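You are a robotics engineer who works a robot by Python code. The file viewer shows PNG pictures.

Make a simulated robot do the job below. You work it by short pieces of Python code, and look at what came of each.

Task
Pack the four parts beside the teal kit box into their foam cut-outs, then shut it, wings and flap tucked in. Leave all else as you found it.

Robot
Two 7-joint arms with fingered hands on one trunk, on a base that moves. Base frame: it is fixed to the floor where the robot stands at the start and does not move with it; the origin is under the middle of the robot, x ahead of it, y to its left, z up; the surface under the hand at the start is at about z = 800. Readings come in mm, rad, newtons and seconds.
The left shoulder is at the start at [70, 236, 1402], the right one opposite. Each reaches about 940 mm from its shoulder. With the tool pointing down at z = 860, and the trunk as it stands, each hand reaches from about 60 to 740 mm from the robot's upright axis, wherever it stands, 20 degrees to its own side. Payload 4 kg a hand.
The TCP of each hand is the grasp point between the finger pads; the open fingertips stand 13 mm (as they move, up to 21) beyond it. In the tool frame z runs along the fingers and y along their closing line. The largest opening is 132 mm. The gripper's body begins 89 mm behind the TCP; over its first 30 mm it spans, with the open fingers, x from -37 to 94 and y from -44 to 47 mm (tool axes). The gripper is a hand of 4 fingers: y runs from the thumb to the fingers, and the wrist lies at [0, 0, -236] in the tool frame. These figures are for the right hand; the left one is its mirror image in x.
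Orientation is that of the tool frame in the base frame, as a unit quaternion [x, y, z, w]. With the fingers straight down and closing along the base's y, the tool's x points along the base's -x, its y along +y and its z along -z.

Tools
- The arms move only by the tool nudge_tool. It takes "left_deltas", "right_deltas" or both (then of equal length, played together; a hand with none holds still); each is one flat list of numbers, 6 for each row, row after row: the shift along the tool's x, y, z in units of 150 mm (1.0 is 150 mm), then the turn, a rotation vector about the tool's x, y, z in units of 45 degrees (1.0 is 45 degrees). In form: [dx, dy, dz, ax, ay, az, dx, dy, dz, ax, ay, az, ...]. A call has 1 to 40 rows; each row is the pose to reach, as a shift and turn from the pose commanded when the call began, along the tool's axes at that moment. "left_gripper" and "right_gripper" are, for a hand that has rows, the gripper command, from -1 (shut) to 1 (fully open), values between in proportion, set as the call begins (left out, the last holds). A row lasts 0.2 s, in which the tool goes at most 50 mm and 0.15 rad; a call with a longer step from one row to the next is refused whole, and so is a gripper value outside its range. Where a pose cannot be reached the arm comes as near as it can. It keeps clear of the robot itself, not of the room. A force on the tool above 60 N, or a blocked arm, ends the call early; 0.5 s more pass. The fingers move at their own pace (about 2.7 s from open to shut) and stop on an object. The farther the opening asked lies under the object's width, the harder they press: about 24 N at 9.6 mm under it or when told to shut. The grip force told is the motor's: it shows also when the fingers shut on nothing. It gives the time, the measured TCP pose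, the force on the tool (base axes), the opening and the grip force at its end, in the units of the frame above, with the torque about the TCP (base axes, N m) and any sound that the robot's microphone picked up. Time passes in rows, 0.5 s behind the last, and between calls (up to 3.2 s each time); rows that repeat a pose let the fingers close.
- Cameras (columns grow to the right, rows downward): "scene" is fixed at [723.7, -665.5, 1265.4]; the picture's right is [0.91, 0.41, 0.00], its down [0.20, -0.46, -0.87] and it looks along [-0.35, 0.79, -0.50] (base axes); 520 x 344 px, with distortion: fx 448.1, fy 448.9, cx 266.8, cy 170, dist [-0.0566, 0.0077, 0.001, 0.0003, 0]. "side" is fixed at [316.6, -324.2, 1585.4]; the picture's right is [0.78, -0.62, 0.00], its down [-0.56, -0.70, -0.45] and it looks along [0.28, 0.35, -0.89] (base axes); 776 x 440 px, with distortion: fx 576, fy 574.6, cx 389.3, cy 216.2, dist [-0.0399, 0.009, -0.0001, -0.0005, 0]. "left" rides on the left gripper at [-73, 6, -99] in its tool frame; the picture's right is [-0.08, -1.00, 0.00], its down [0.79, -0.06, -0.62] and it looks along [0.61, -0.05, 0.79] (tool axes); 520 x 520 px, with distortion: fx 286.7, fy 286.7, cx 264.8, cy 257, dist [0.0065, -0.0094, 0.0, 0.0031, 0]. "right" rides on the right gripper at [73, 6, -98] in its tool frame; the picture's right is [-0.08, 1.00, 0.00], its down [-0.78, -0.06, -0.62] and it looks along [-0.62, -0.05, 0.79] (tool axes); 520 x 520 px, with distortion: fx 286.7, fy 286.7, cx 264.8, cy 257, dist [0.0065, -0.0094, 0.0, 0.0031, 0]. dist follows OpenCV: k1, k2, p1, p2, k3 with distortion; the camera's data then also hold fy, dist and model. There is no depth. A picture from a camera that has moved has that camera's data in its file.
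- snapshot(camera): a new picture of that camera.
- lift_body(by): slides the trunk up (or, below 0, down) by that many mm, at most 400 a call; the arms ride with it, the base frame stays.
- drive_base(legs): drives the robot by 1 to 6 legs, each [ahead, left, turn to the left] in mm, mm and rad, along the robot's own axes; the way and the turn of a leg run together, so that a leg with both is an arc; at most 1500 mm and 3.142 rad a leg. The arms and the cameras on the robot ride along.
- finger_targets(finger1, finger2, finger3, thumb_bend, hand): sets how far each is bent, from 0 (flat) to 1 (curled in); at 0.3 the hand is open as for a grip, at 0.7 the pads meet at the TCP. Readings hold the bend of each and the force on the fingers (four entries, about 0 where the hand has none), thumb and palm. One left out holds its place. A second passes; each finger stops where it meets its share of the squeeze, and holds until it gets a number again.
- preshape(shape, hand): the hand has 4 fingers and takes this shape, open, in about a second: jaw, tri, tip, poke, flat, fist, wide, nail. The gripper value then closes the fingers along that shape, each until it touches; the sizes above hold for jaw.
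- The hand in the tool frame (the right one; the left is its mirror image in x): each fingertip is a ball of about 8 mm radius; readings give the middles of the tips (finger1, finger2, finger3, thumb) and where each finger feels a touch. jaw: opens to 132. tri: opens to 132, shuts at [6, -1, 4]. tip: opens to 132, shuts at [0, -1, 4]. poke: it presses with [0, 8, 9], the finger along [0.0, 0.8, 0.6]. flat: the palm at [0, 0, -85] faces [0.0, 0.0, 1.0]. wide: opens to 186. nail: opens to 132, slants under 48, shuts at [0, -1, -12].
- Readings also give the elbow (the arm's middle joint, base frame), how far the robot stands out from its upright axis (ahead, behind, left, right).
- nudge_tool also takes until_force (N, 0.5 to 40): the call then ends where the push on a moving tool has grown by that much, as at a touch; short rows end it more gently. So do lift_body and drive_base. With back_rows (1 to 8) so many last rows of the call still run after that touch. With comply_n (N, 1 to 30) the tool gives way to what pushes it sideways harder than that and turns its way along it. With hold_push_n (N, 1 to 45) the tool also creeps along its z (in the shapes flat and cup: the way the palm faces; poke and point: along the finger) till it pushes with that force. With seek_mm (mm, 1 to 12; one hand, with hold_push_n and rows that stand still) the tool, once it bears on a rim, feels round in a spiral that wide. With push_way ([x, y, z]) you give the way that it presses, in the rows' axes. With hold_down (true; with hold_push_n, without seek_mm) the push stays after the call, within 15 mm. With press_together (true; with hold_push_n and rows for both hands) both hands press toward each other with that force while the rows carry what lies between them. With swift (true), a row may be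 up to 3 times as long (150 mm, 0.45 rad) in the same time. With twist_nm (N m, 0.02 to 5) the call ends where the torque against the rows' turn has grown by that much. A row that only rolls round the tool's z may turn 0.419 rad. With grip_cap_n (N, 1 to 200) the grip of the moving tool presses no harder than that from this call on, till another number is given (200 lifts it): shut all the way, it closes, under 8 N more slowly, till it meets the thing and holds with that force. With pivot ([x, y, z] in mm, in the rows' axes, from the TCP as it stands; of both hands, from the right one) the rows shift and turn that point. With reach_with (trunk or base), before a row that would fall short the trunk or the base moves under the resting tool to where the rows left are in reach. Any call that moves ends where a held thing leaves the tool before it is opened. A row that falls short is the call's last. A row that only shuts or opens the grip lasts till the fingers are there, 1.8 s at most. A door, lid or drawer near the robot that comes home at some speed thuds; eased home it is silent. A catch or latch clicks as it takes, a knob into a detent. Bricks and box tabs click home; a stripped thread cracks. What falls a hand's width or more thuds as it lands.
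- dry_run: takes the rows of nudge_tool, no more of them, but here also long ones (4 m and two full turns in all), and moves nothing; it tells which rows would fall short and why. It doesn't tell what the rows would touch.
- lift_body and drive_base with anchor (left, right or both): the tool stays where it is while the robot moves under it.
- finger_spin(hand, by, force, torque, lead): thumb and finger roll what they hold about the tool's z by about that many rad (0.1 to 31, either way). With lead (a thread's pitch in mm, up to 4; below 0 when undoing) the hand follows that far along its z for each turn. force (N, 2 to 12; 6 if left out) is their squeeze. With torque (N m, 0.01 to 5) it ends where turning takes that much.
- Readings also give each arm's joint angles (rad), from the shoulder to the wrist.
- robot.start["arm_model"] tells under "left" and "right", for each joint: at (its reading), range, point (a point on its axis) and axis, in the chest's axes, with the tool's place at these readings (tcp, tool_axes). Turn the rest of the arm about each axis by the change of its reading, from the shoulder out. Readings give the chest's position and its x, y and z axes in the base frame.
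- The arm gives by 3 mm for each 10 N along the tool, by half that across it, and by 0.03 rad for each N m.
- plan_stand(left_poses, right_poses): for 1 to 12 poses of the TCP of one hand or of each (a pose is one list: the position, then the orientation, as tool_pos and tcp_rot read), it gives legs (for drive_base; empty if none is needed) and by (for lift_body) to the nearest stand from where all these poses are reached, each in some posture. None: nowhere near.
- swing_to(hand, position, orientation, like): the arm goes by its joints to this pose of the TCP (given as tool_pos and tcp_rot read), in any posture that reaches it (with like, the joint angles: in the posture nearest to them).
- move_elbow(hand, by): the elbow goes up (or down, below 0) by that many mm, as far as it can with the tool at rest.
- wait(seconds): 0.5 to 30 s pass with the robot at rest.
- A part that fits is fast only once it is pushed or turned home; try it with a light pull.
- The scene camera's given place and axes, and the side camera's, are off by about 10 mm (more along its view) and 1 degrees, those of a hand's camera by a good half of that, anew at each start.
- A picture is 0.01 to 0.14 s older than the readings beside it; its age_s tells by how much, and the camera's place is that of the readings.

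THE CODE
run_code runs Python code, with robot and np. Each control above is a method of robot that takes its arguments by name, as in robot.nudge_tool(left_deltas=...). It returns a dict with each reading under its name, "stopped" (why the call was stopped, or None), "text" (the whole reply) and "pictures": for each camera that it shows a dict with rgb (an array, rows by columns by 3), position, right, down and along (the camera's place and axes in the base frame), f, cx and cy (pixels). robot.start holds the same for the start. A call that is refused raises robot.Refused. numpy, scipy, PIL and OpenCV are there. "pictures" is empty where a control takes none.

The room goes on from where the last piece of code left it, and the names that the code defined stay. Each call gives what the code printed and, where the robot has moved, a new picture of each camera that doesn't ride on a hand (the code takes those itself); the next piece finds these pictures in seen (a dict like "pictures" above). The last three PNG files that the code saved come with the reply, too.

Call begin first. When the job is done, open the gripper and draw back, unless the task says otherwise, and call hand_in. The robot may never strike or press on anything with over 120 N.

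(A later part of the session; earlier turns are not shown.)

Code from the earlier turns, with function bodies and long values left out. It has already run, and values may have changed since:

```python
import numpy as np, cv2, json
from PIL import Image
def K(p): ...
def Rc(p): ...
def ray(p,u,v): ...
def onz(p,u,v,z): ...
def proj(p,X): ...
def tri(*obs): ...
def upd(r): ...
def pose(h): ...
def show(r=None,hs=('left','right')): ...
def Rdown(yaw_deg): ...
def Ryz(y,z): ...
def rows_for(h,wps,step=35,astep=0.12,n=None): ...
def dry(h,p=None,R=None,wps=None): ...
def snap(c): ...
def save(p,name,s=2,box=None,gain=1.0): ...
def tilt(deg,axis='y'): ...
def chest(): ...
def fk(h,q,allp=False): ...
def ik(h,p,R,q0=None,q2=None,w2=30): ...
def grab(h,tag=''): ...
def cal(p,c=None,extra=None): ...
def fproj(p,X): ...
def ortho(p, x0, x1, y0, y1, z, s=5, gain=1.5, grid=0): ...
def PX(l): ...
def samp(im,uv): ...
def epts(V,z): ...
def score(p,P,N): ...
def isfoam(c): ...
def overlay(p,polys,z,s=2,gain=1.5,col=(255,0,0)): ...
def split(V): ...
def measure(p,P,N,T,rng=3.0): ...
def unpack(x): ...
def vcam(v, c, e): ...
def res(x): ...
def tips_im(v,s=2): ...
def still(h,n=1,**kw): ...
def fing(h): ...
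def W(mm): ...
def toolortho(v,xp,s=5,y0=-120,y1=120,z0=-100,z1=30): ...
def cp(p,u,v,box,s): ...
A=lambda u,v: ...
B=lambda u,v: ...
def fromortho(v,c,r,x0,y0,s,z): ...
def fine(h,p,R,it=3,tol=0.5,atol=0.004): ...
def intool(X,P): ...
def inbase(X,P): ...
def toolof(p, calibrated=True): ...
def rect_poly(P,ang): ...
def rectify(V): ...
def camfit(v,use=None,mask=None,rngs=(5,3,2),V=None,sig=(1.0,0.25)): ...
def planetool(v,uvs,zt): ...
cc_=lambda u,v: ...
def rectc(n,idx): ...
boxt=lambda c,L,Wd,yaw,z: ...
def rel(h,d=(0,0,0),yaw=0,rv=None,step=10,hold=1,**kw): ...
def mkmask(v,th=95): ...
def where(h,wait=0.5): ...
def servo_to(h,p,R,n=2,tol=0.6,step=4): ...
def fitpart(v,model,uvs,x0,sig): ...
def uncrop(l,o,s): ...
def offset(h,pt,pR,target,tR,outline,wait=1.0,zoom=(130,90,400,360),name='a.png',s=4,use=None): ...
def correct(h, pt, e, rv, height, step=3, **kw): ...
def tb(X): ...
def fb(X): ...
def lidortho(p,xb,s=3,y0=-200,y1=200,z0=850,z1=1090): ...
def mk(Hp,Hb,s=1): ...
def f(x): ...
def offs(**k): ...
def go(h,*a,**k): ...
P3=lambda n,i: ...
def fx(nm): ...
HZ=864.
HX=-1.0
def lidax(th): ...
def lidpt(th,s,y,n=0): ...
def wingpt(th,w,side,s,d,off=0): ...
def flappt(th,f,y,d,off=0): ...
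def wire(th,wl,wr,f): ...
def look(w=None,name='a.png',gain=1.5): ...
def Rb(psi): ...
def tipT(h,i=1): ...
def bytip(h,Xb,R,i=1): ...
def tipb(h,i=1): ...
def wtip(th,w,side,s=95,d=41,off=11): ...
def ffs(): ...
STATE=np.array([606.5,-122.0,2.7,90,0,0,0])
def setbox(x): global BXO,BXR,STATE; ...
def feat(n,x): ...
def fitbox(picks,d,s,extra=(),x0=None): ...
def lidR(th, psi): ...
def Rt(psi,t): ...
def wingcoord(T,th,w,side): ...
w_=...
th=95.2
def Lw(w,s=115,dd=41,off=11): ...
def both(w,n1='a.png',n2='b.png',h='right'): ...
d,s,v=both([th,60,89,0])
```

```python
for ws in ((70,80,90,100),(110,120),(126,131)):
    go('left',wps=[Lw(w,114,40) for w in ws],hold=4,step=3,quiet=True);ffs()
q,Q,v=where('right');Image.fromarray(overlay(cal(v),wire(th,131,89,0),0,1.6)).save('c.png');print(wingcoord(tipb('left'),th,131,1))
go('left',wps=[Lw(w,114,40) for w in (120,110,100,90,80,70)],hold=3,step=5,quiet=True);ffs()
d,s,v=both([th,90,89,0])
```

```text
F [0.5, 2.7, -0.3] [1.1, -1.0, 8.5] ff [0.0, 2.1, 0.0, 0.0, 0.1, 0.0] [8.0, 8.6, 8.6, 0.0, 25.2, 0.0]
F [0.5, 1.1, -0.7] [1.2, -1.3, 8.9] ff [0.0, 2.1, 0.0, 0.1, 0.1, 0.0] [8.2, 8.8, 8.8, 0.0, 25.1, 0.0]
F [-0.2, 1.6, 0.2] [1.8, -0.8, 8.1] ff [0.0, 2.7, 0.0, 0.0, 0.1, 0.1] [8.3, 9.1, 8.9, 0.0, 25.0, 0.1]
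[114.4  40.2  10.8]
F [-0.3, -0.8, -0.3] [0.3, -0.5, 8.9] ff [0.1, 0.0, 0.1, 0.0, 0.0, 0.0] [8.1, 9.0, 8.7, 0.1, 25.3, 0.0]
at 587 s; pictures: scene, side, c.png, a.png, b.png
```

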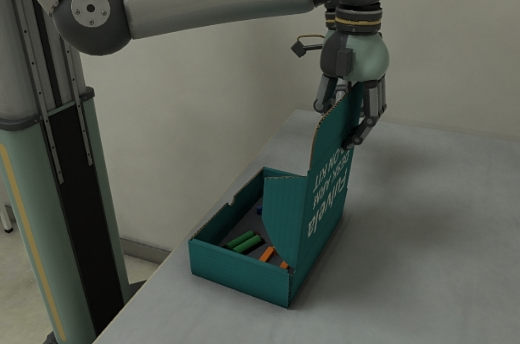

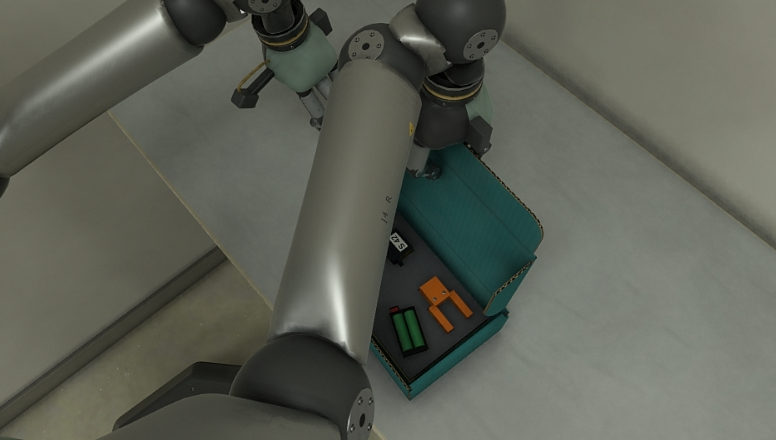

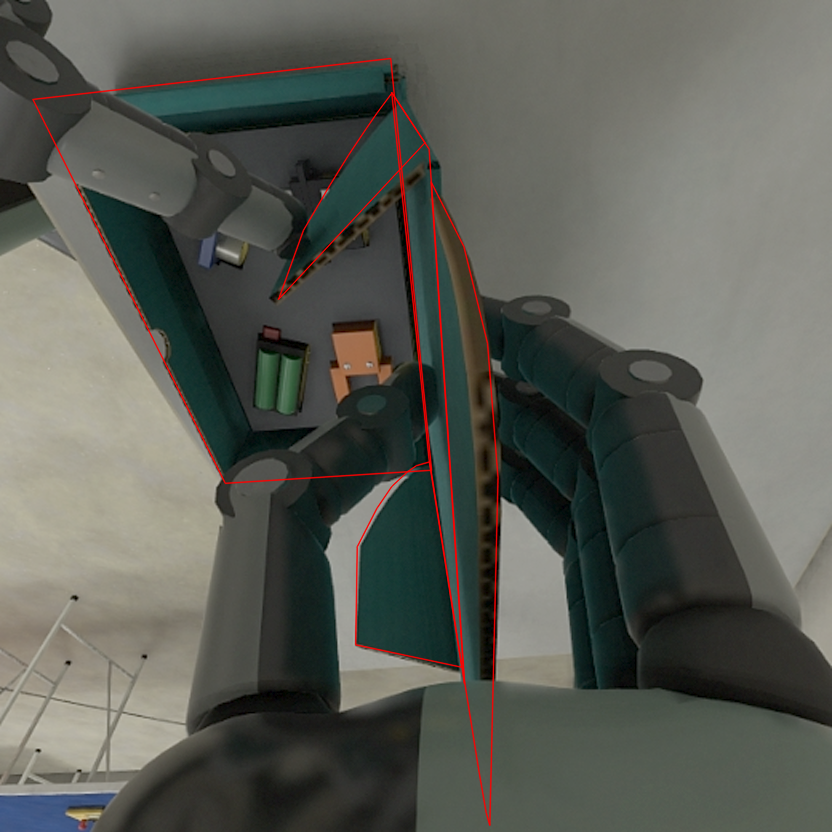

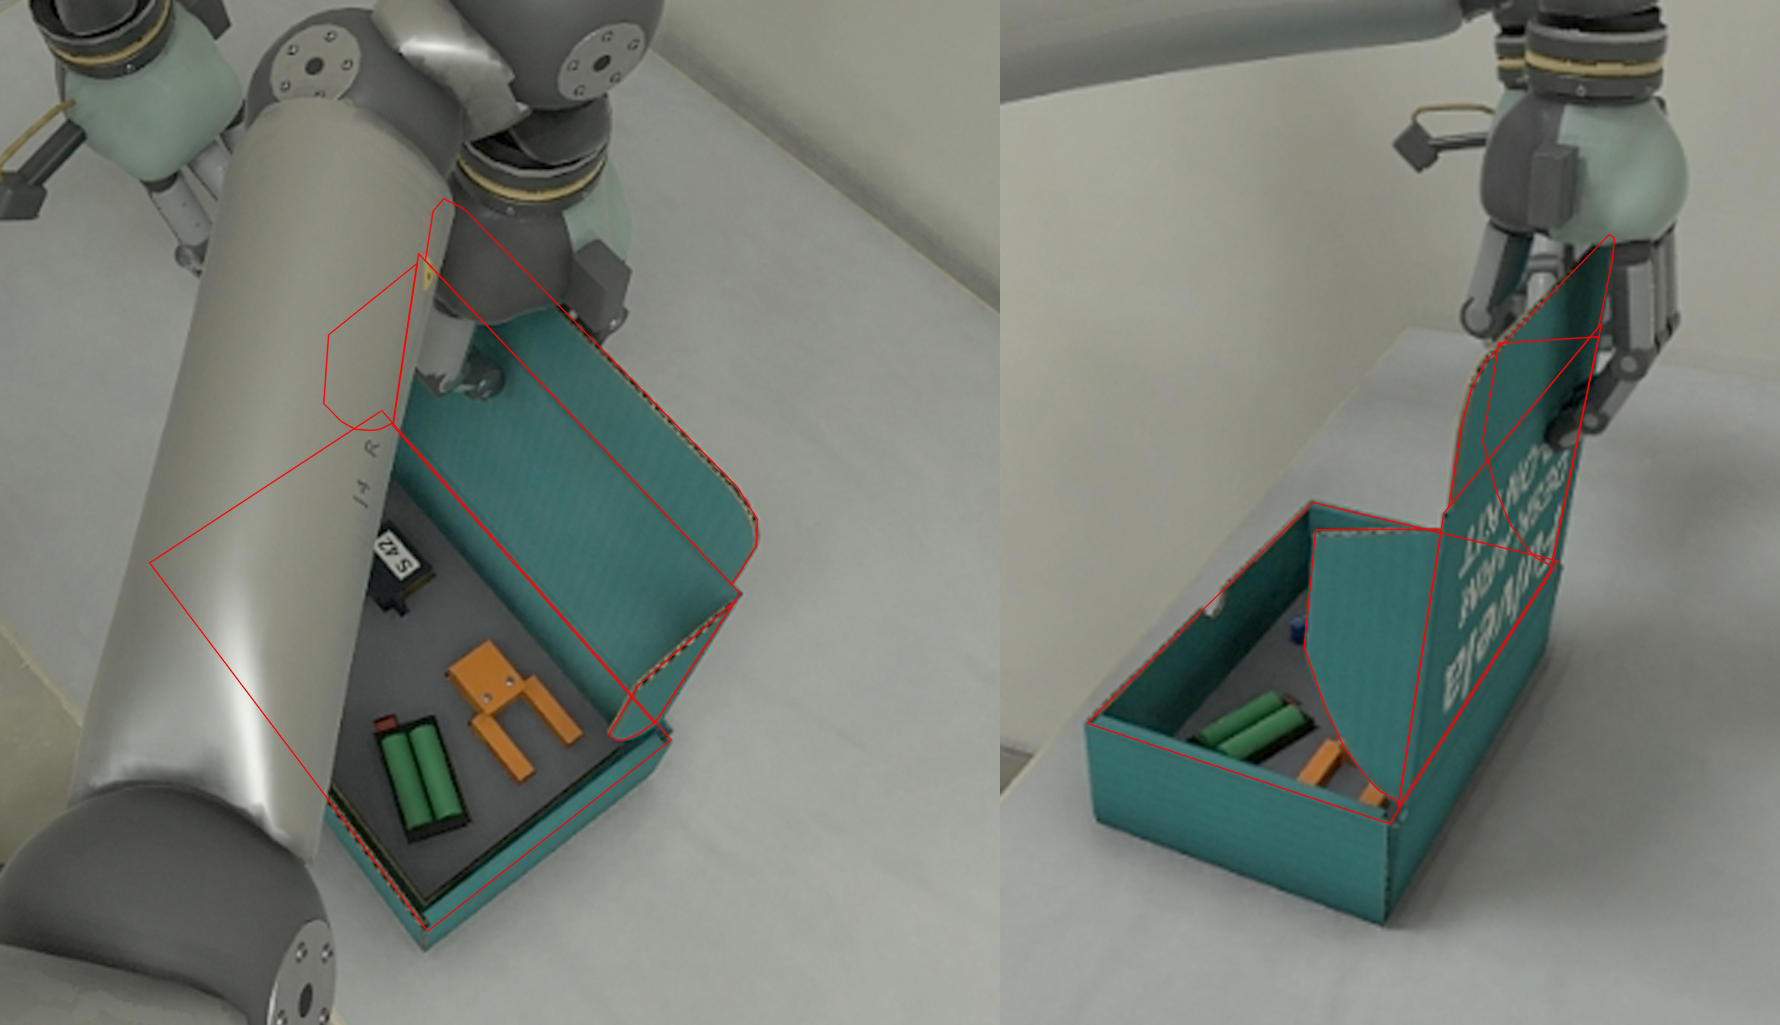

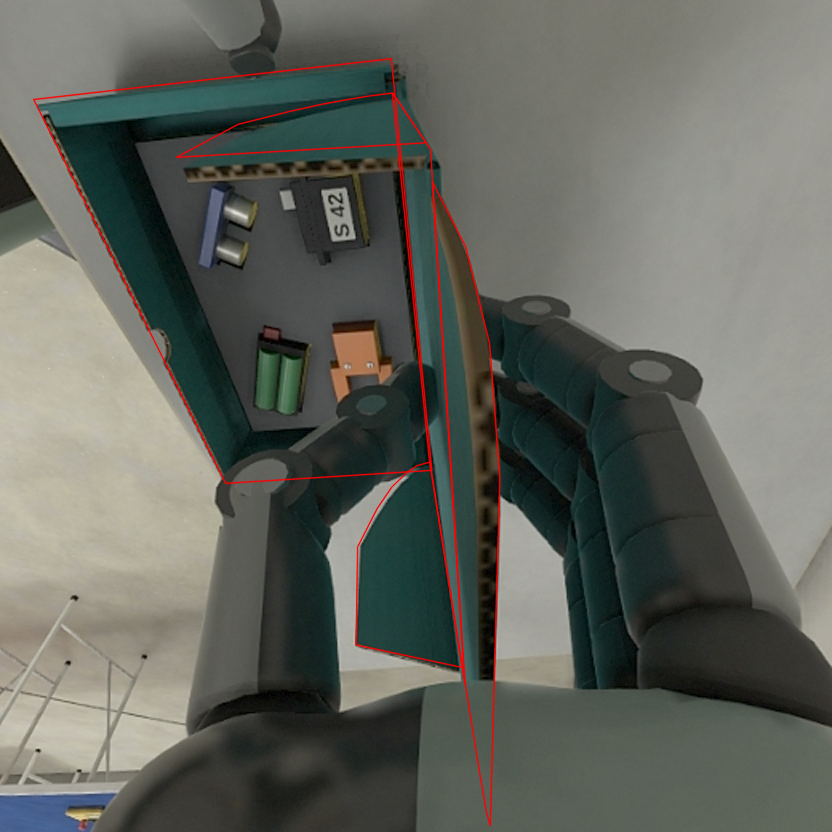

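```python
go('left',*bytip('left',[-45,200,980],Rt(185,8)),step=15,quiet=True)
go('left',*bytip('left',[-120,290,985],Rt(200,10)))
rel('right',[0,0,5],hold=3);ffs()
still('right',3,grip=W(30));still('right',2,grip=W(60));ffs()
STATE[3:]=[95.2,90,89,0]
def Fg(th,f,t,d=40,y=0,press=0):
    # TCP for a pinch on the flap at depth d (tip centres 4.5 beyond the TCP), pressed toward the hinge
    R=Rt(-90,t);G=np.array(flappt(th,f,y,d),float);O=np.array([HX,y,HZ]);G=G+(O-G)/np.linalg.norm(O-G)*press
    return (fb(G)-R.apply([0,0,4.5]),R)
for t0 in (10,15,20,25):
    print(t0);dry('right',wps=[(fb(lidpt(th,140,0,0)),Rt(-90,2)),(fb(lidpt(th,170,0,0)),Rt(-90,t0*.55)),Fg(th,0,t0)])
dry('right',wps=[(fb(lidpt(th,140,0,0)),Rt(-90,2)),(fb(lidpt(th,170,0,0)),Rt(-90,12)),Fg(th,0,20),Fg(th,20,35),Fg(th,45,55),Fg(th,70,70),Fg(th,95,82)])
d,s,v=both(STATE[3:])
```

```text
t 590.5 stopped None
  left [446.9, 268.9, 966.6] y [ 0.296 -0.953  0.061] z [ 0.173 -0.01  -0.985] F [-0.1, -0.7, 0.7] w 31.3 g 0.1 q [-0.197, -0.122, 0.283, 2.119, 0.005, -1.731, -1.58]
F [-0.8, -0.1, -0.6] [-0.1, -1.1, 0.4] ff [0.0, 0.1, 0.0, 0.0, 0.1, 0.0] [7.2, 9.2, 8.0, 0.0, 24.0, 0.0]
F [1.0, -0.1, 0.0] [0.4, -0.7, -0.5] ff [0.0, 0.0, 0.0, 0.0, 0.0, 0.0] [0.0, 0.1, 0.1, 0.0, 0.0, 0.0]
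10
every row is in reach
right fingertips at the last pose, as now bent (base frame): [[640.0, -105.0, 1066.0], [640.0, -128.0, 1066.0], [639.0, -151.0, 1066.0], [564.0, -125.0, 1053.0]]
15
every row is in reach
right fingertips at the last pose, as now bent (base frame): [[640.0, -105.0, 1069.0], [639.0, -128.0, 1069.0], [638.0, -151.0, 1069.0], [564.0, -125.0, 1050.0]]
20
every row is in reach
right fingertips at the last pose, as now bent (base frame): [[639.0, -105.0, 1072.0], [638.0, -128.0, 1072.0], [637.0, -151.0, 1072.0], [565.0, -125.0, 1046.0]]
25
every row is in reach
right fingertips at the last pose, as now bent (base frame): [[638.0, -104.0, 1075.0], [637.0, -127.0, 1075.0], [636.0, -150.0, 1075.0], [567.0, -125.0, 1043.0]]
every row is in reach
right fingertips at the last pose, as now bent (base frame): [[565.0, -102.0, 1057.0], [564.0, -125.0, 1057.0], [563.0, -148.0, 1057.0], [553.0, -124.0, 981.0]]
at 595 s; pictures: scene, side, a.png, b.png
```

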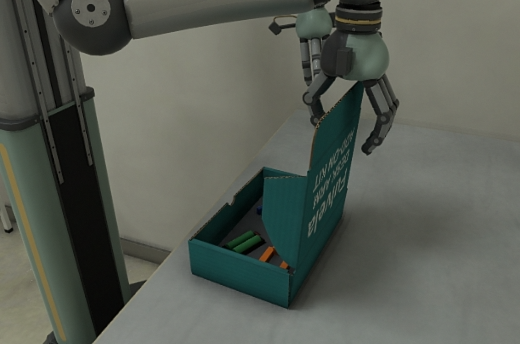

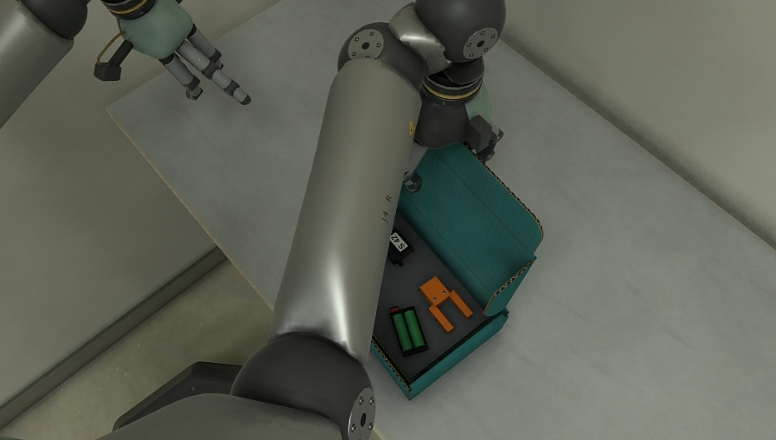

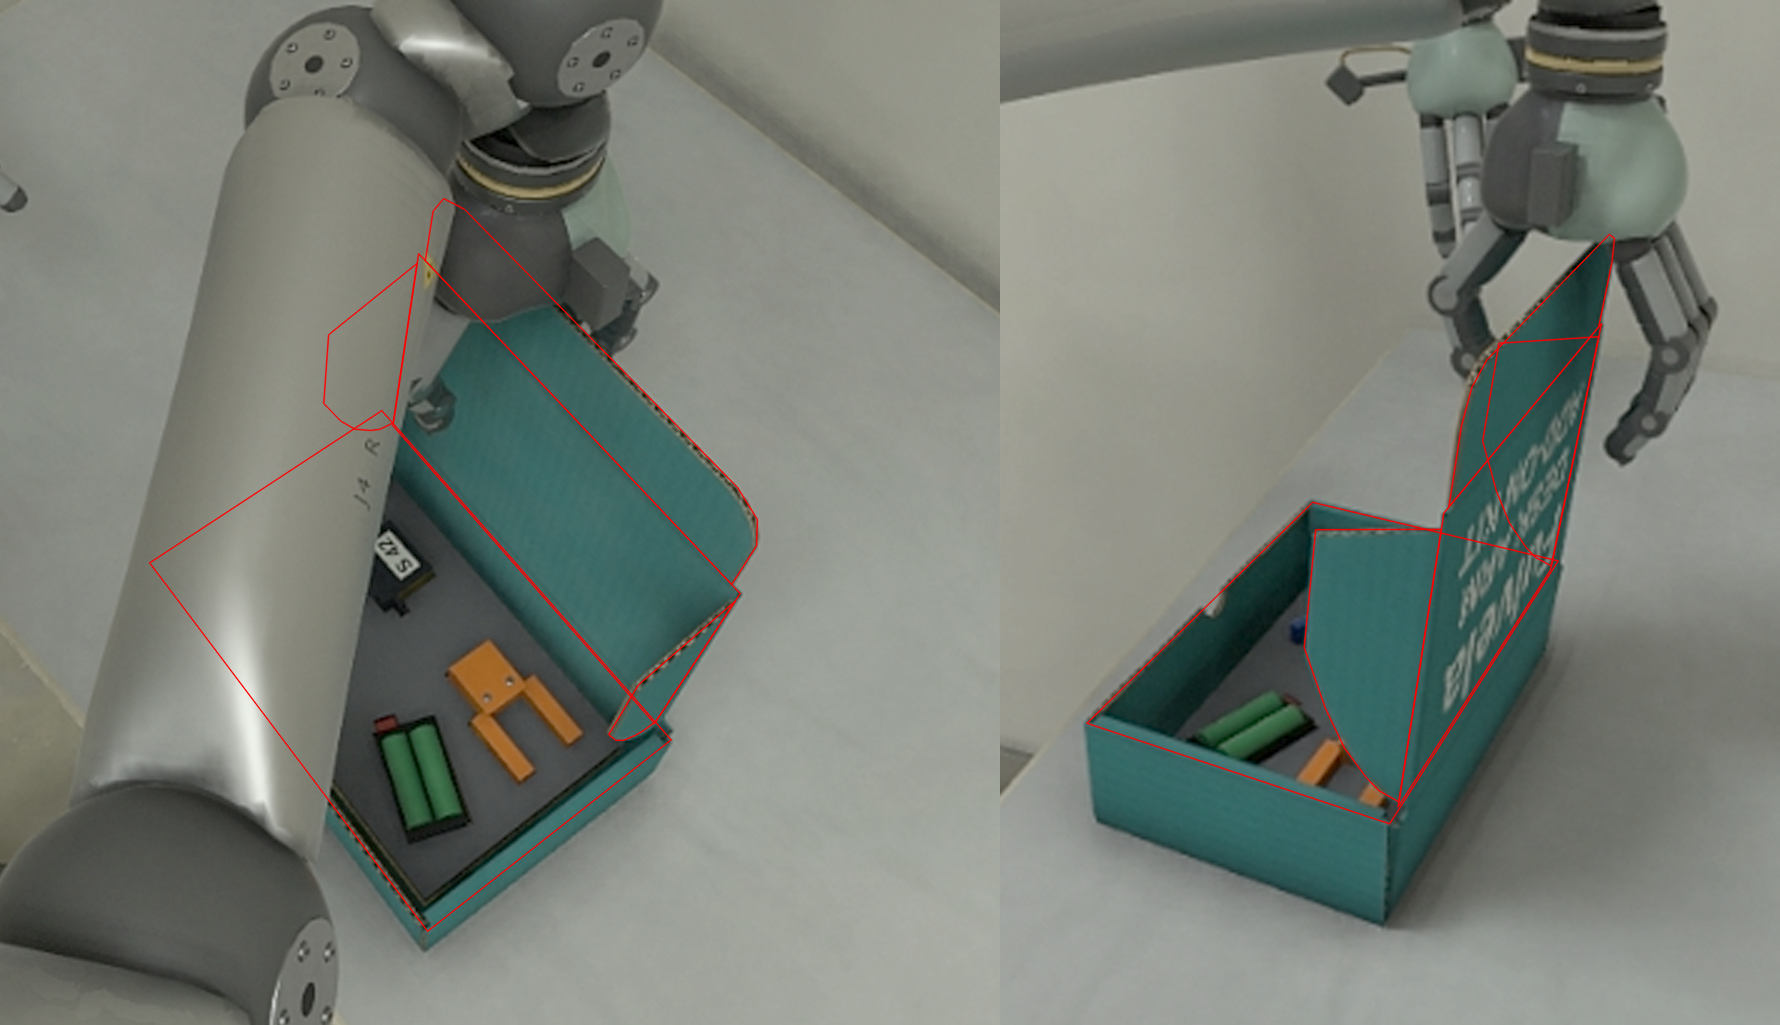

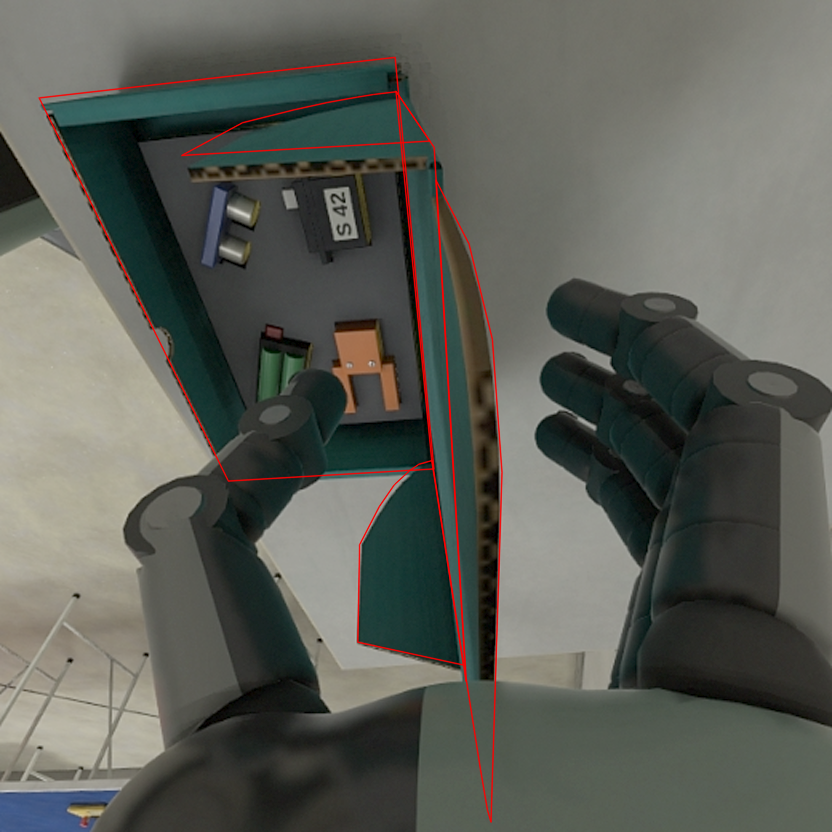

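```python
go('right',wps=[(fb(lidpt(th,142,20,0)),Rt(-90,1)),(fb(lidpt(th,172,0,0)),Rt(-90,6)),Fg(th,0,10,d=39)],step=10);ffs()
still('right',2,grip=W(14));ffs()
still('right',4,grip=-1,grip_cap_n=200);still('right',3);fing('right');ffs()
d,s,v=both(STATE[3:])
```

```text
t 597.4 stopped None
  right [601.8, -126.7, 1062.4] y [ 0.984 -0.039  0.176] z [ 0.176 -0.008 -0.984] F [0.5, -0.5, -0.5] w 59.0 g 0.0 q [0.534, 0.162, -0.778, 1.693, 0.927, -2.018, -0.119]
F [0.4, -0.6, -0.7] [0.5, -0.5, -0.5] ff [0.0, 0.0, 0.1, 0.0, 0.0, 0.1] [0.0, 0.0, 0.1, 0.0, 0.1, 0.0]
F [1.3, -0.4, -0.1] [0.0, -0.3, -0.8] ff [0.0, 0.0, 0.1, 0.0, 0.0, 0.1] [0.1, 0.0, 0.0, 0.0, 0.1, 0.0]
right jaw w 0.0 bend [0.7, 0.7, 0.7, 0.71] tips [[23.1, 7.3, 4.9], [0.2, 6.9, 5.2], [-22.7, 7.5, 5.6], [-0.4, -7.7, 3.0]] ff [6.7, 7.5, 6.9, 0.0, 21.5, 0.0] g 23.7
F [-0.2, 0.3, 0.1] [-0.6, -0.8, -0.3] ff [0.0, 0.0, 0.0, 0.1, 0.0, 0.1] [6.7, 7.5, 6.9, 0.0, 21.5, 0.0]
at 602 s; pictures: scene, side, a.png, b.png
```

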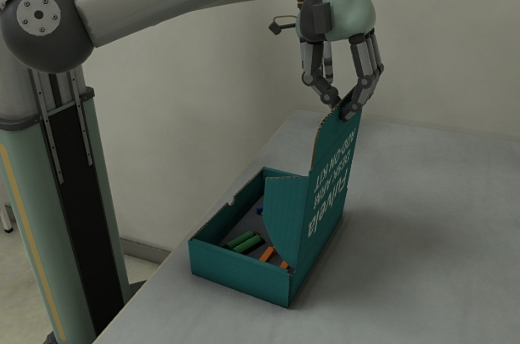

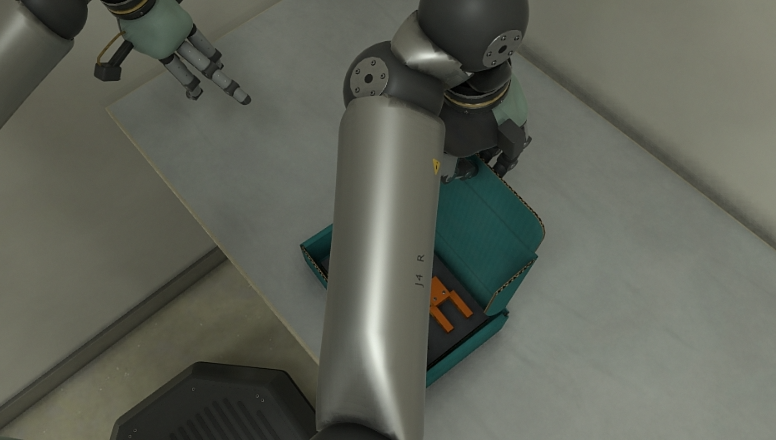

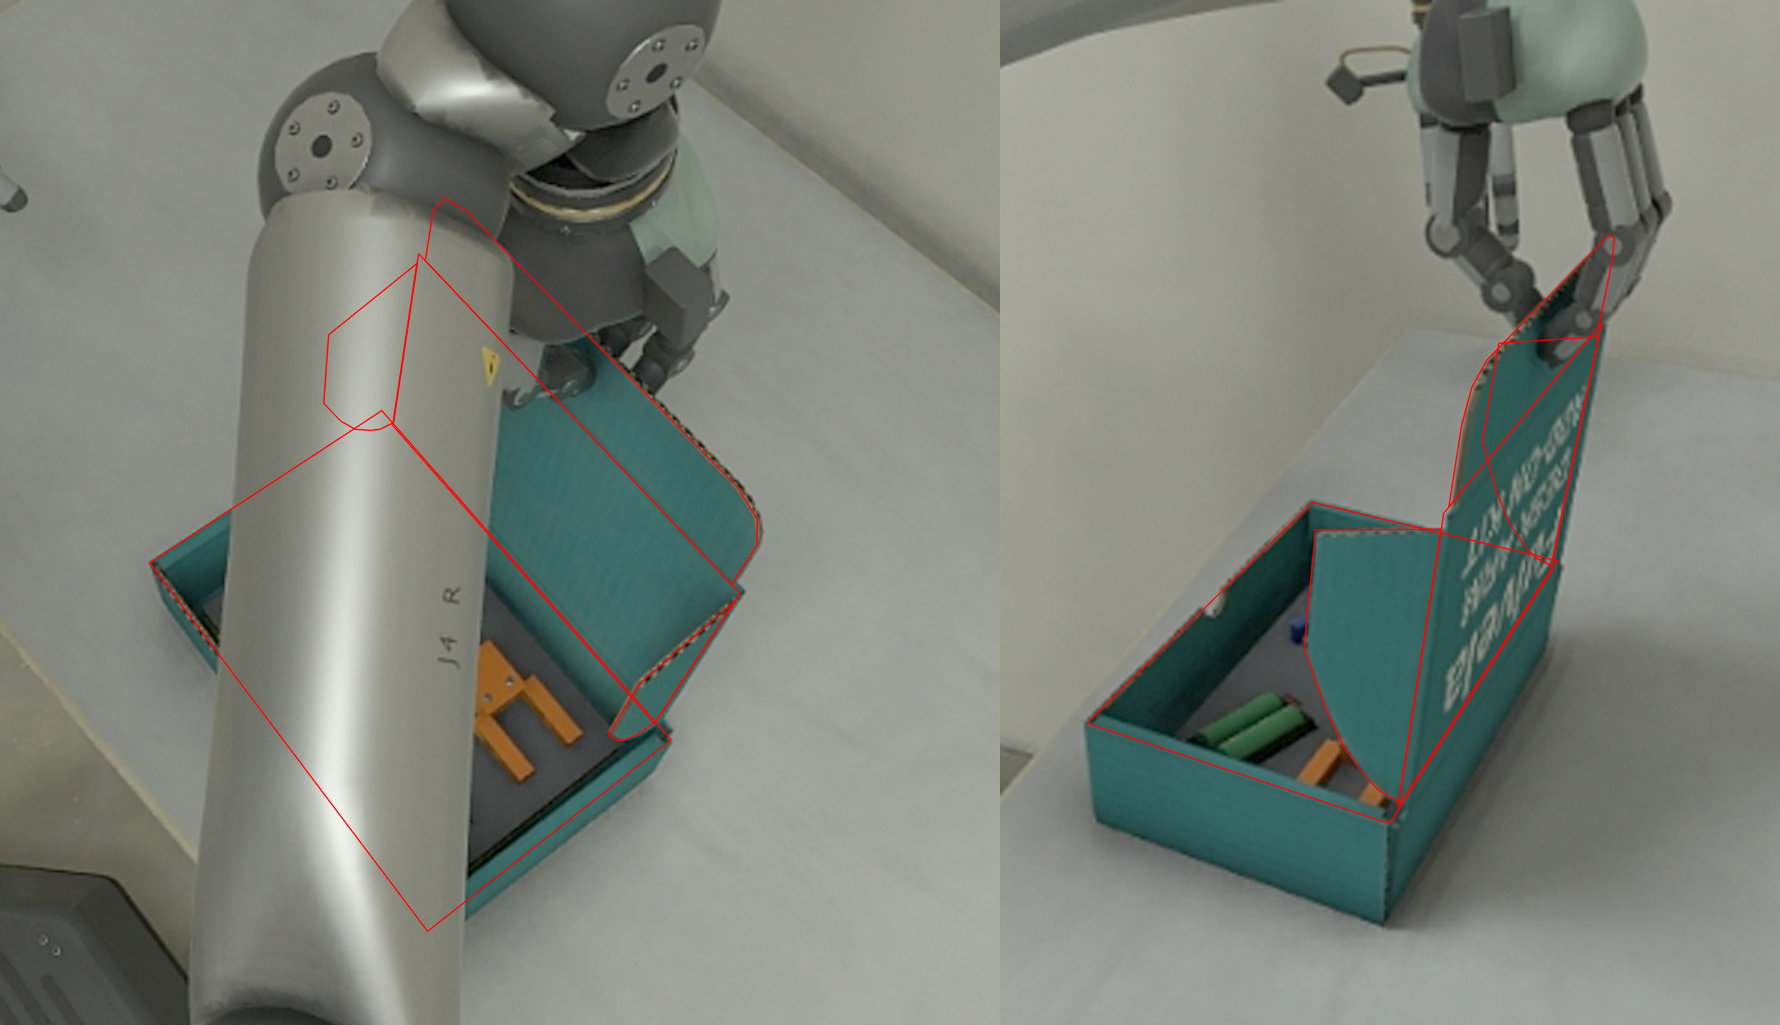

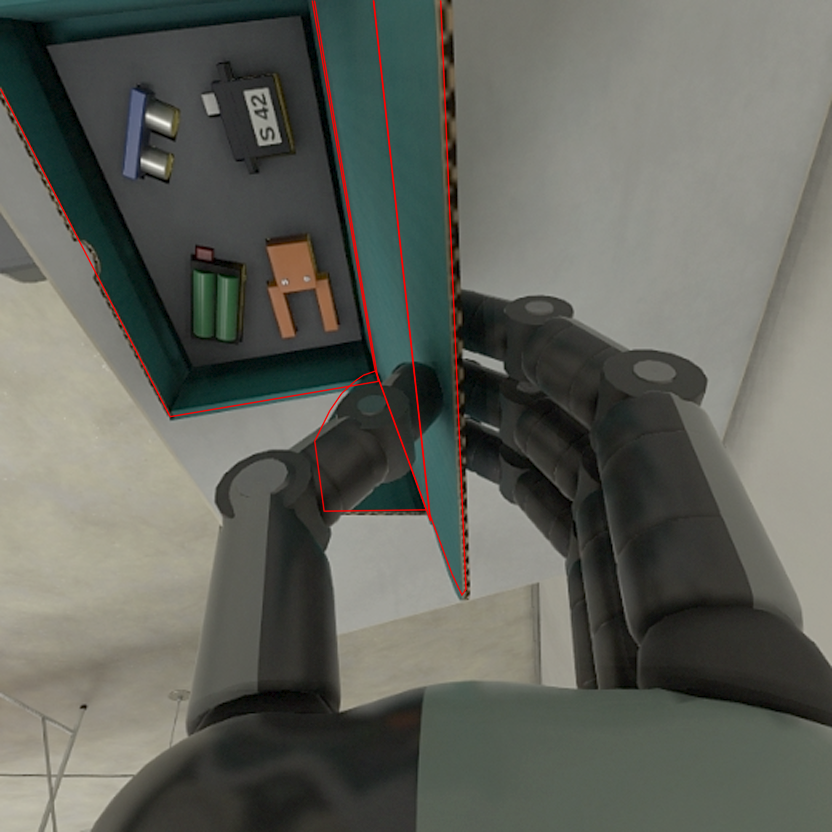

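```python
th=95.5
for f,t,p in ((3,14,2),(10,24,4),(18,33,5.5),(26,41,7)):
    go('right',*Fg(th,f,t,d=39,press=p),step=2,astep=0.04,hold=4,quiet=True);ffs()
d,s,v=both([th,90,89,26]);fing('right')
```

```text
F [0.7, -0.3, -0.4] [0.3, -0.5, 2.9] ff [0.0, 0.0, 0.0, 0.0, 0.1, 0.0] [6.9, 8.5, 7.6, 0.0, 23.0, 0.0]
F [0.5, 0.0, -0.3] [-0.1, -3.7, 10.3] ff [0.0, 0.0, 0.0, 0.1, 0.1, 0.0] [7.7, 9.2, 8.9, 0.0, 25.6, 0.0]
F [-1.0, -0.2, 0.3] [0.9, -1.6, 17.4] ff [0.0, 0.0, 0.0, 0.1, 0.1, 0.0] [8.2, 9.8, 9.5, 0.0, 25.7, 0.0]
F [0.2, -0.4, -0.2] [-1.0, 0.5, 18.0] ff [0.0, 0.0, 0.0, 0.1, 0.0, 0.0] [9.0, 10.0, 9.7, 0.1, 25.5, 0.0]
right jaw w 0.7 bend [0.67, 0.67, 0.67, 0.75] tips [[22.9, 11.6, 7.1], [0.5, 11.6, 7.1], [-22.9, 12.0, 5.8], [-0.5, -0.2, -1.7]] ff [9.0, 10.0, 9.6, 0.0, 25.7, 0.1] g 23.8
at 610 s; pictures: scene, side, a.png, b.png
```

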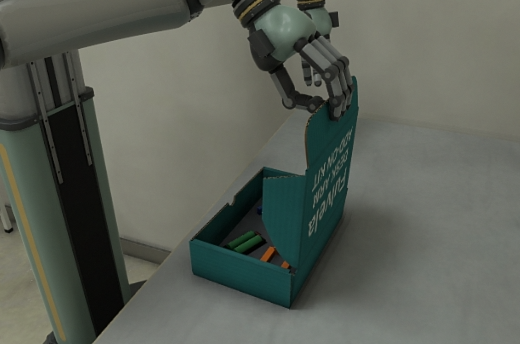

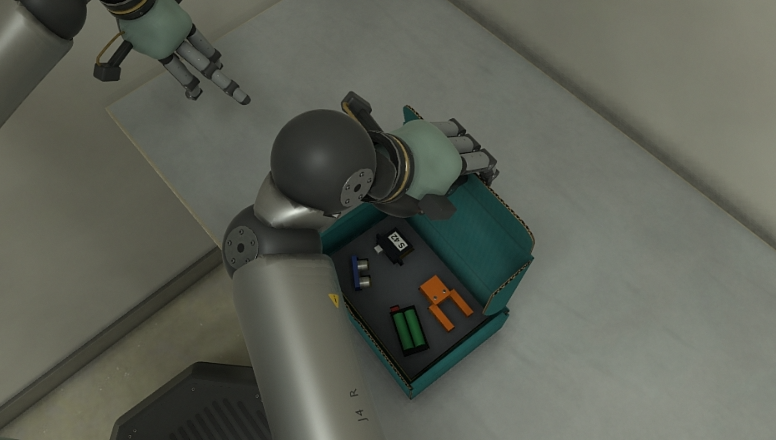

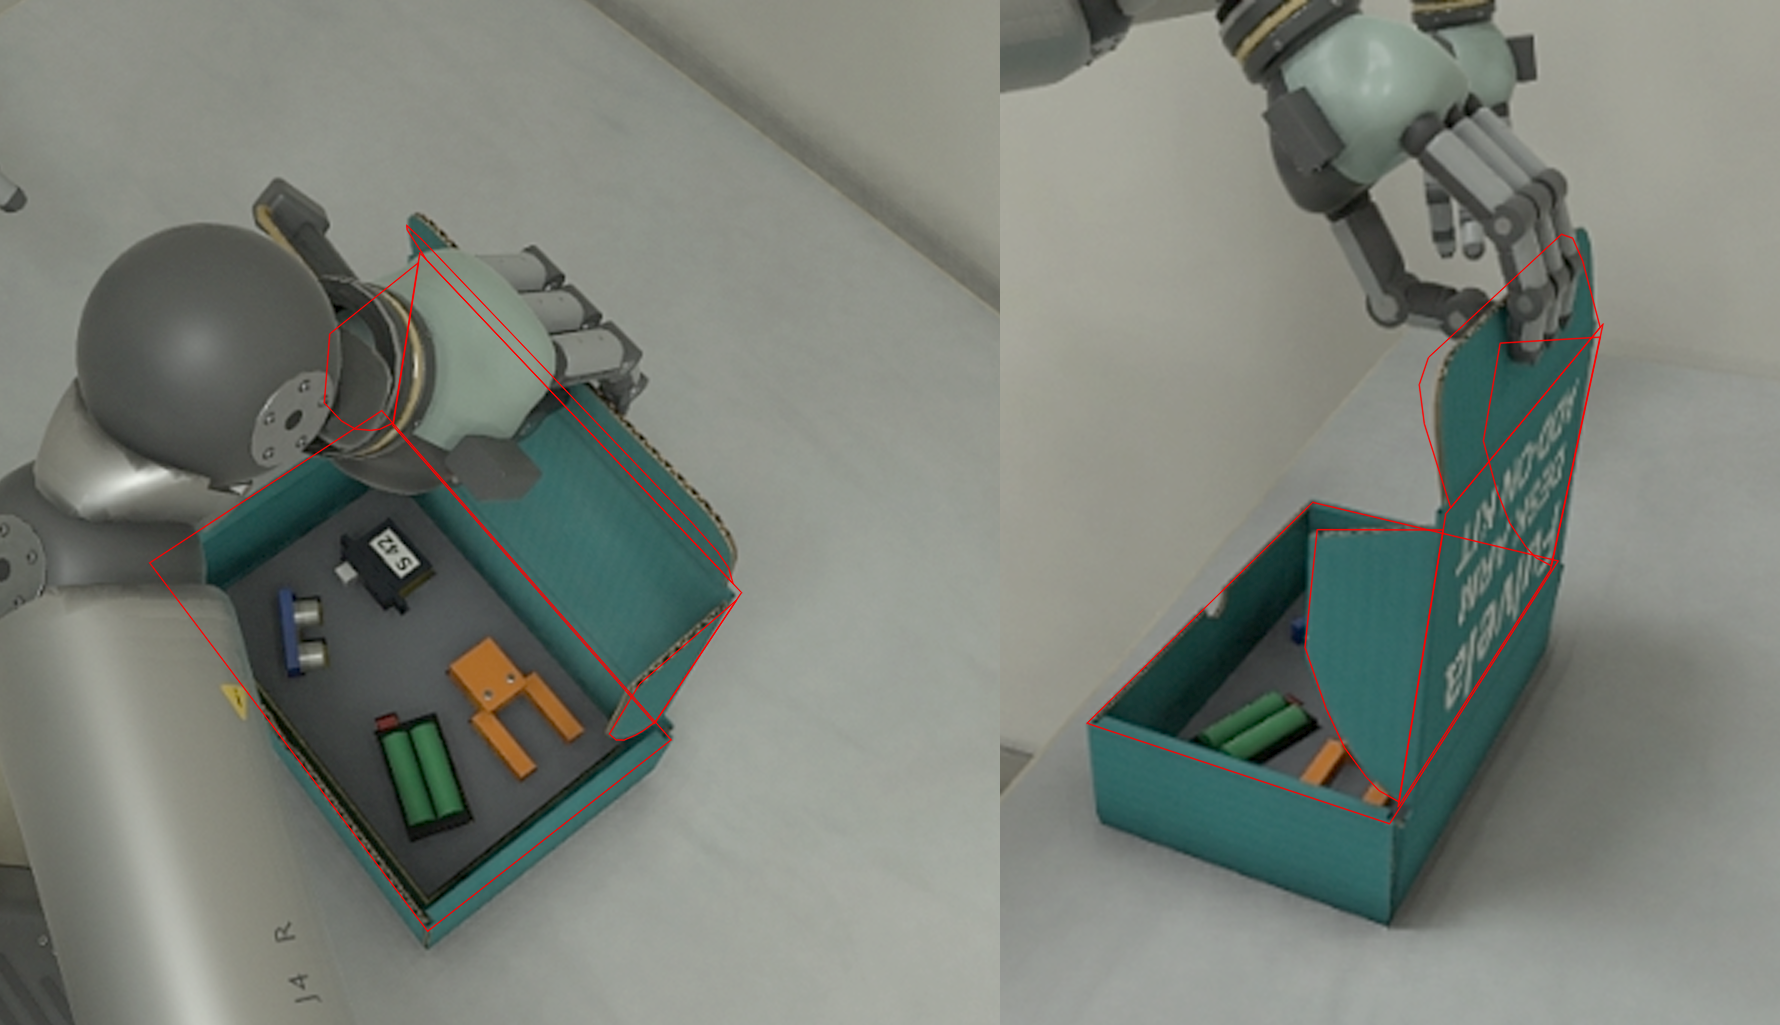

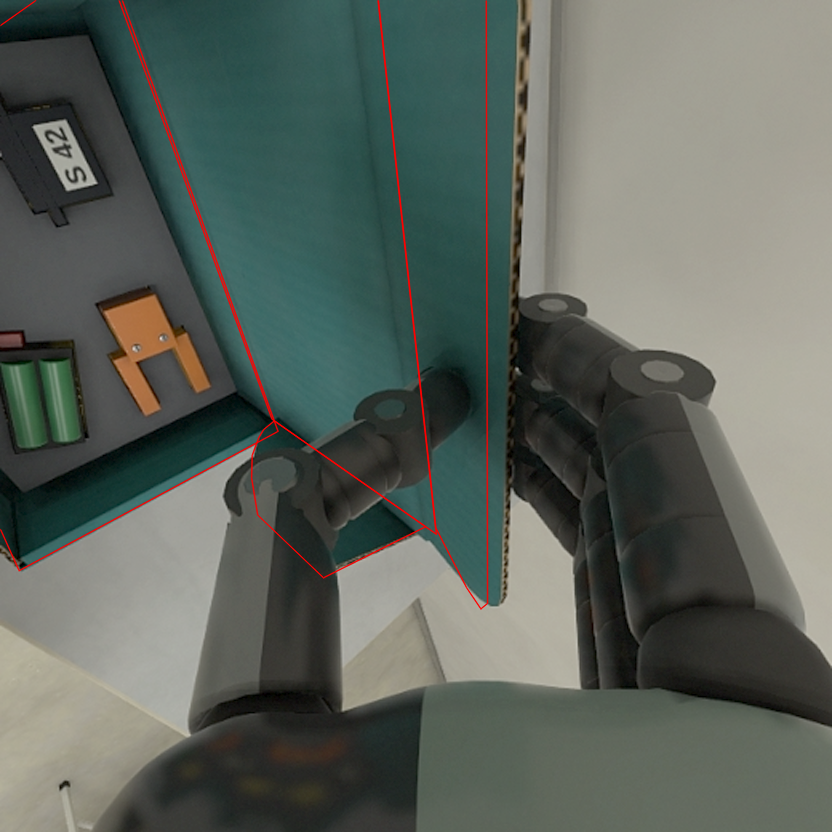

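```python
for f,t,p in ((32,45,7),(38,49,6.5),(44,53,6),(50,57,5)):
    go('right',*Fg(th,f,t,d=39,press=p),step=1.5,astep=0.03,hold=4,quiet=True);ffs()
d,s,v=both([th,90,89,50]);fing('right')
```

```text
F [-0.1, 0.4, -0.8] [-0.8, -3.0, 20.4] ff [0.0, 0.1, 0.0, 0.0, 0.0, 0.0] [9.0, 10.0, 9.8, 0.1, 26.1, 0.1]
F [0.3, 0.1, -0.2] [-0.8, -1.6, 21.2] ff [0.0, 0.0, 0.0, 0.0, 0.0, 0.0] [9.5, 10.6, 10.5, 0.0, 26.0, 0.0]
F [-0.4, 0.3, 0.7] [-0.9, -4.8, 24.5] ff [0.0, 0.0, 0.1, 0.1, 0.1, 0.0] [9.8, 10.8, 10.6, 0.0, 24.3, 0.0]
F [-0.2, 0.7, -1.1] [-1.2, -5.7, 21.0] ff [0.1, 0.0, 0.0, 0.0, 0.0, 0.0] [9.6, 11.3, 10.7, 0.0, 23.8, 0.1]
right jaw w 0.2 bend [0.65, 0.65, 0.65, 0.79] tips [[23.1, 15.2, 6.7], [-0.1, 13.6, 8.1], [-23.4, 15.2, 6.7], [0.0, 4.3, -2.6]] ff [9.6, 11.2, 10.7, 0.1, 23.8, 0.0] g 24.1
at 617 s; pictures: scene, side, a.png, b.png
```

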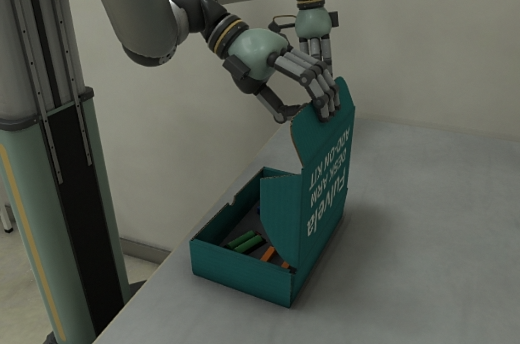

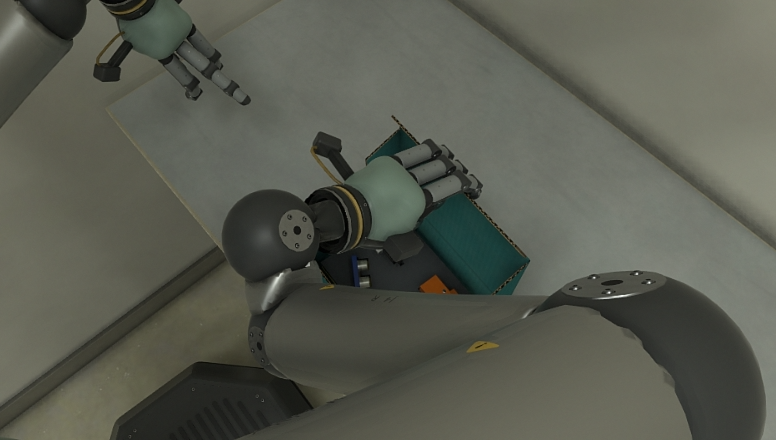

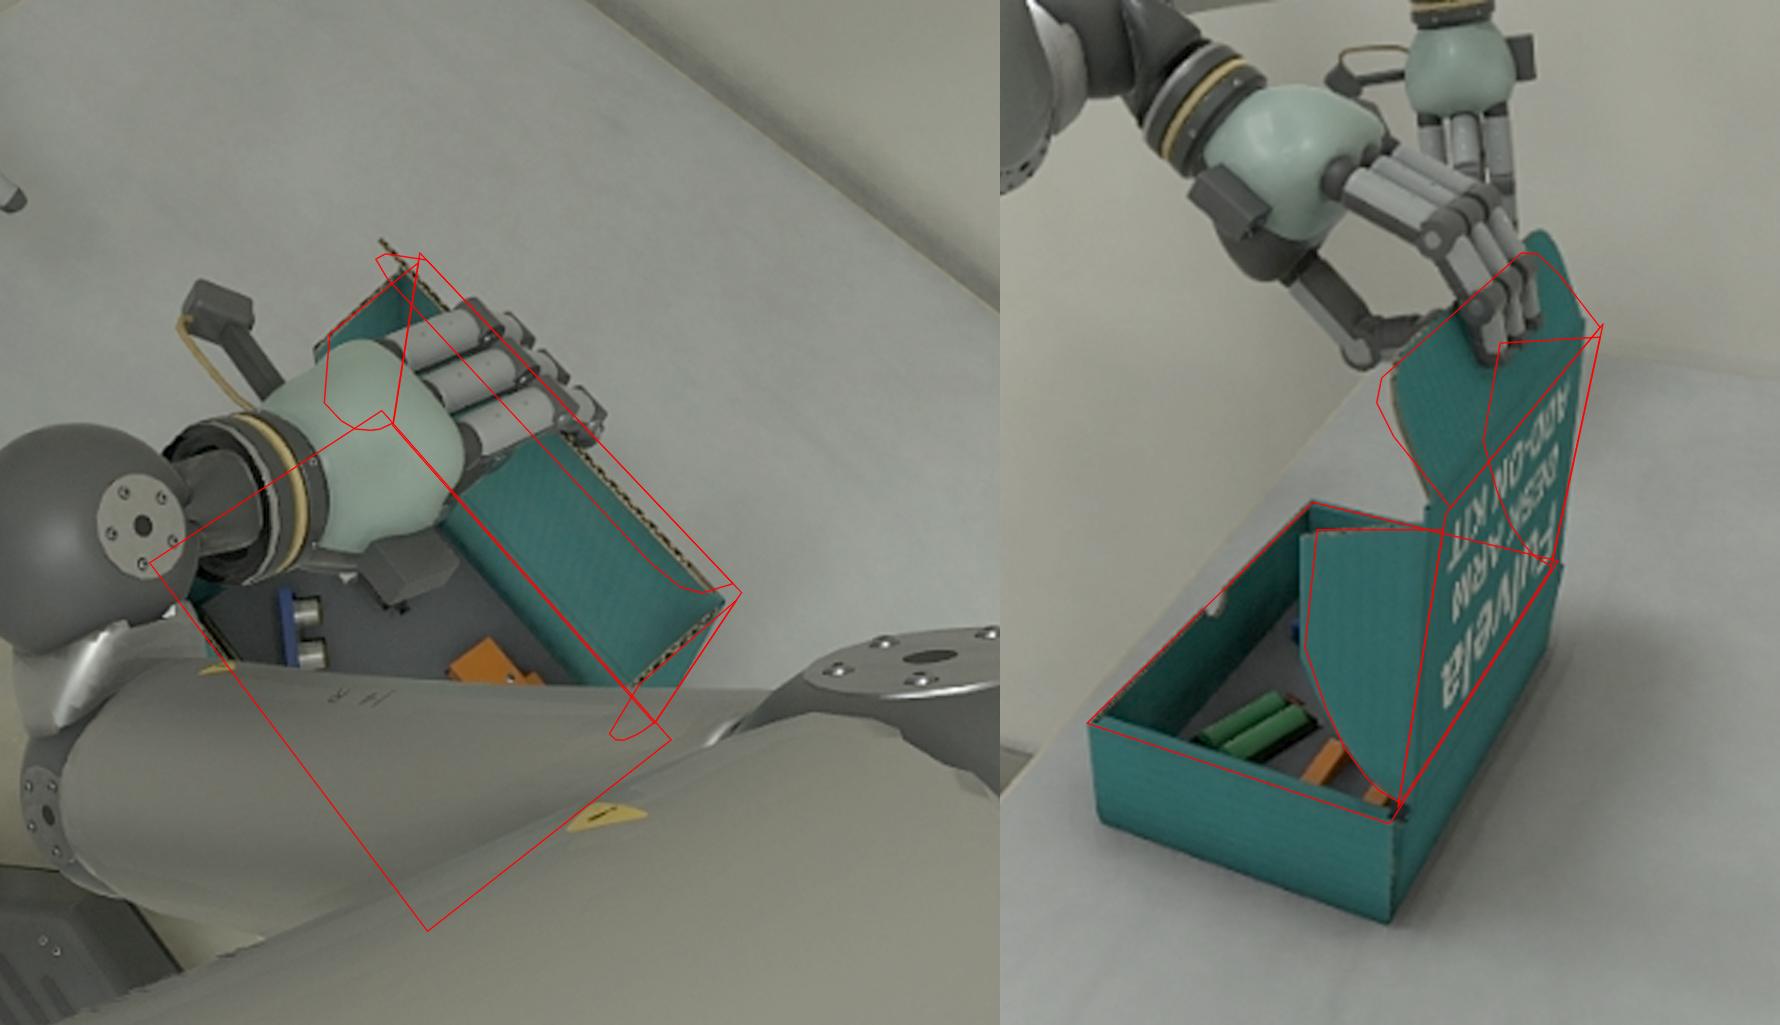

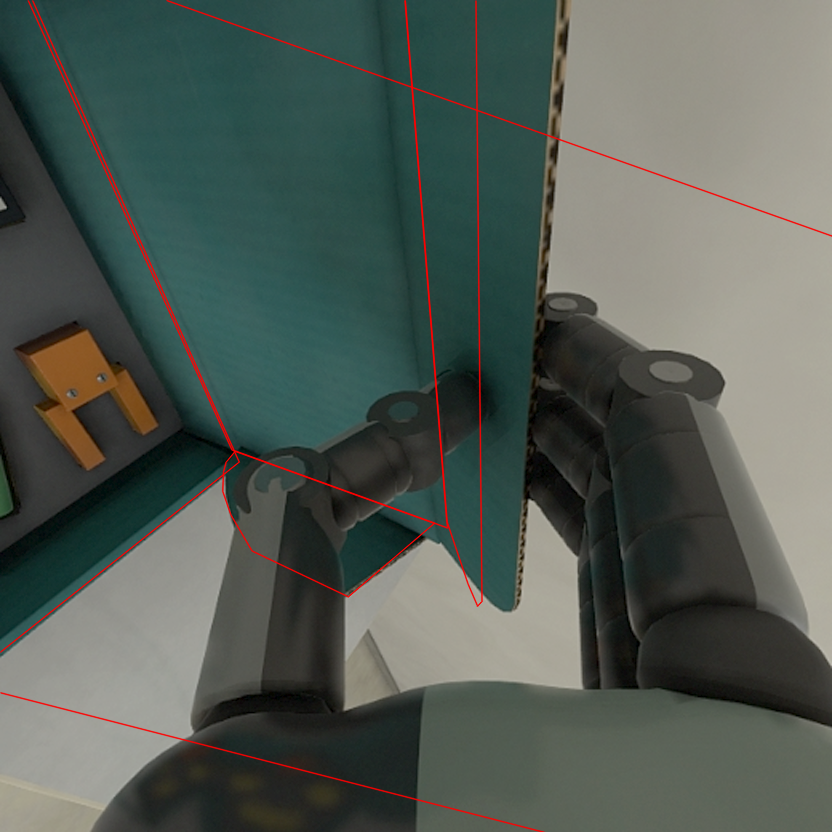

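```python
show();r=upd(robot.wait(seconds=.5));print(r['right_elbow'],r['chest position'])
for f,t,p in ((54,57,5),(58,57,5)):
    r=go('right',*Fg(th,f,t,d=39,press=p),step=1,astep=0.03,hold=4,quiet=True);ffs();print(r['right_elbow'])
d,s,v=both([th,90,89,58]);fing('right')
```

```text
t 617.1 stopped None
  left [448.2, 268.2, 965.9] y [ 0.295 -0.954  0.057] z [ 0.17  -0.006 -0.985] F [-0.3, -0.3, 0.5] w 31.3 g 0.0 q [-0.194, -0.117, 0.278, 2.114, 0.003, -1.733, -1.573]
  right [567.5, -122.8, 1041.1] y [ 0.547 -0.022  0.837] z [ 0.836 -0.036 -0.547] F [-1.7, -5.6, 20.5] w 0.2 g 24.1 q [1.274, 0.283, -2.501, 1.941, 1.492, -1.552, 0.981]
[428.7, -355.3, 1337.8] [41.2, -43.0, 1460.8]
F [-0.4, 0.6, 0.4] [-1.4, -3.4, 17.9] ff [0.1, 0.0, 0.0, 0.1, 0.1, 0.0] [9.7, 11.1, 10.5, 0.1, 24.7, 0.0]
[429.6, -352.6, 1347.1]
F [0.3, 0.0, -0.4] [-0.7, -3.0, 21.5] ff [0.1, 0.1, 0.1, 0.0, 0.0, 0.0] [9.8, 11.1, 10.7, 0.1, 23.6, 0.0]
[433.0, -354.5, 1349.1]
right jaw w 0.2 bend [0.65, 0.65, 0.65, 0.79] tips [[23.1, 15.2, 6.7], [-0.1, 13.6, 8.1], [-23.4, 15.2, 6.7], [-0.1, 4.1, -3.7]] ff [9.9, 11.0, 10.6, 0.0, 23.5, 0.0] g 23.9
at 621 s; pictures: scene, side, a.png, b.png
```

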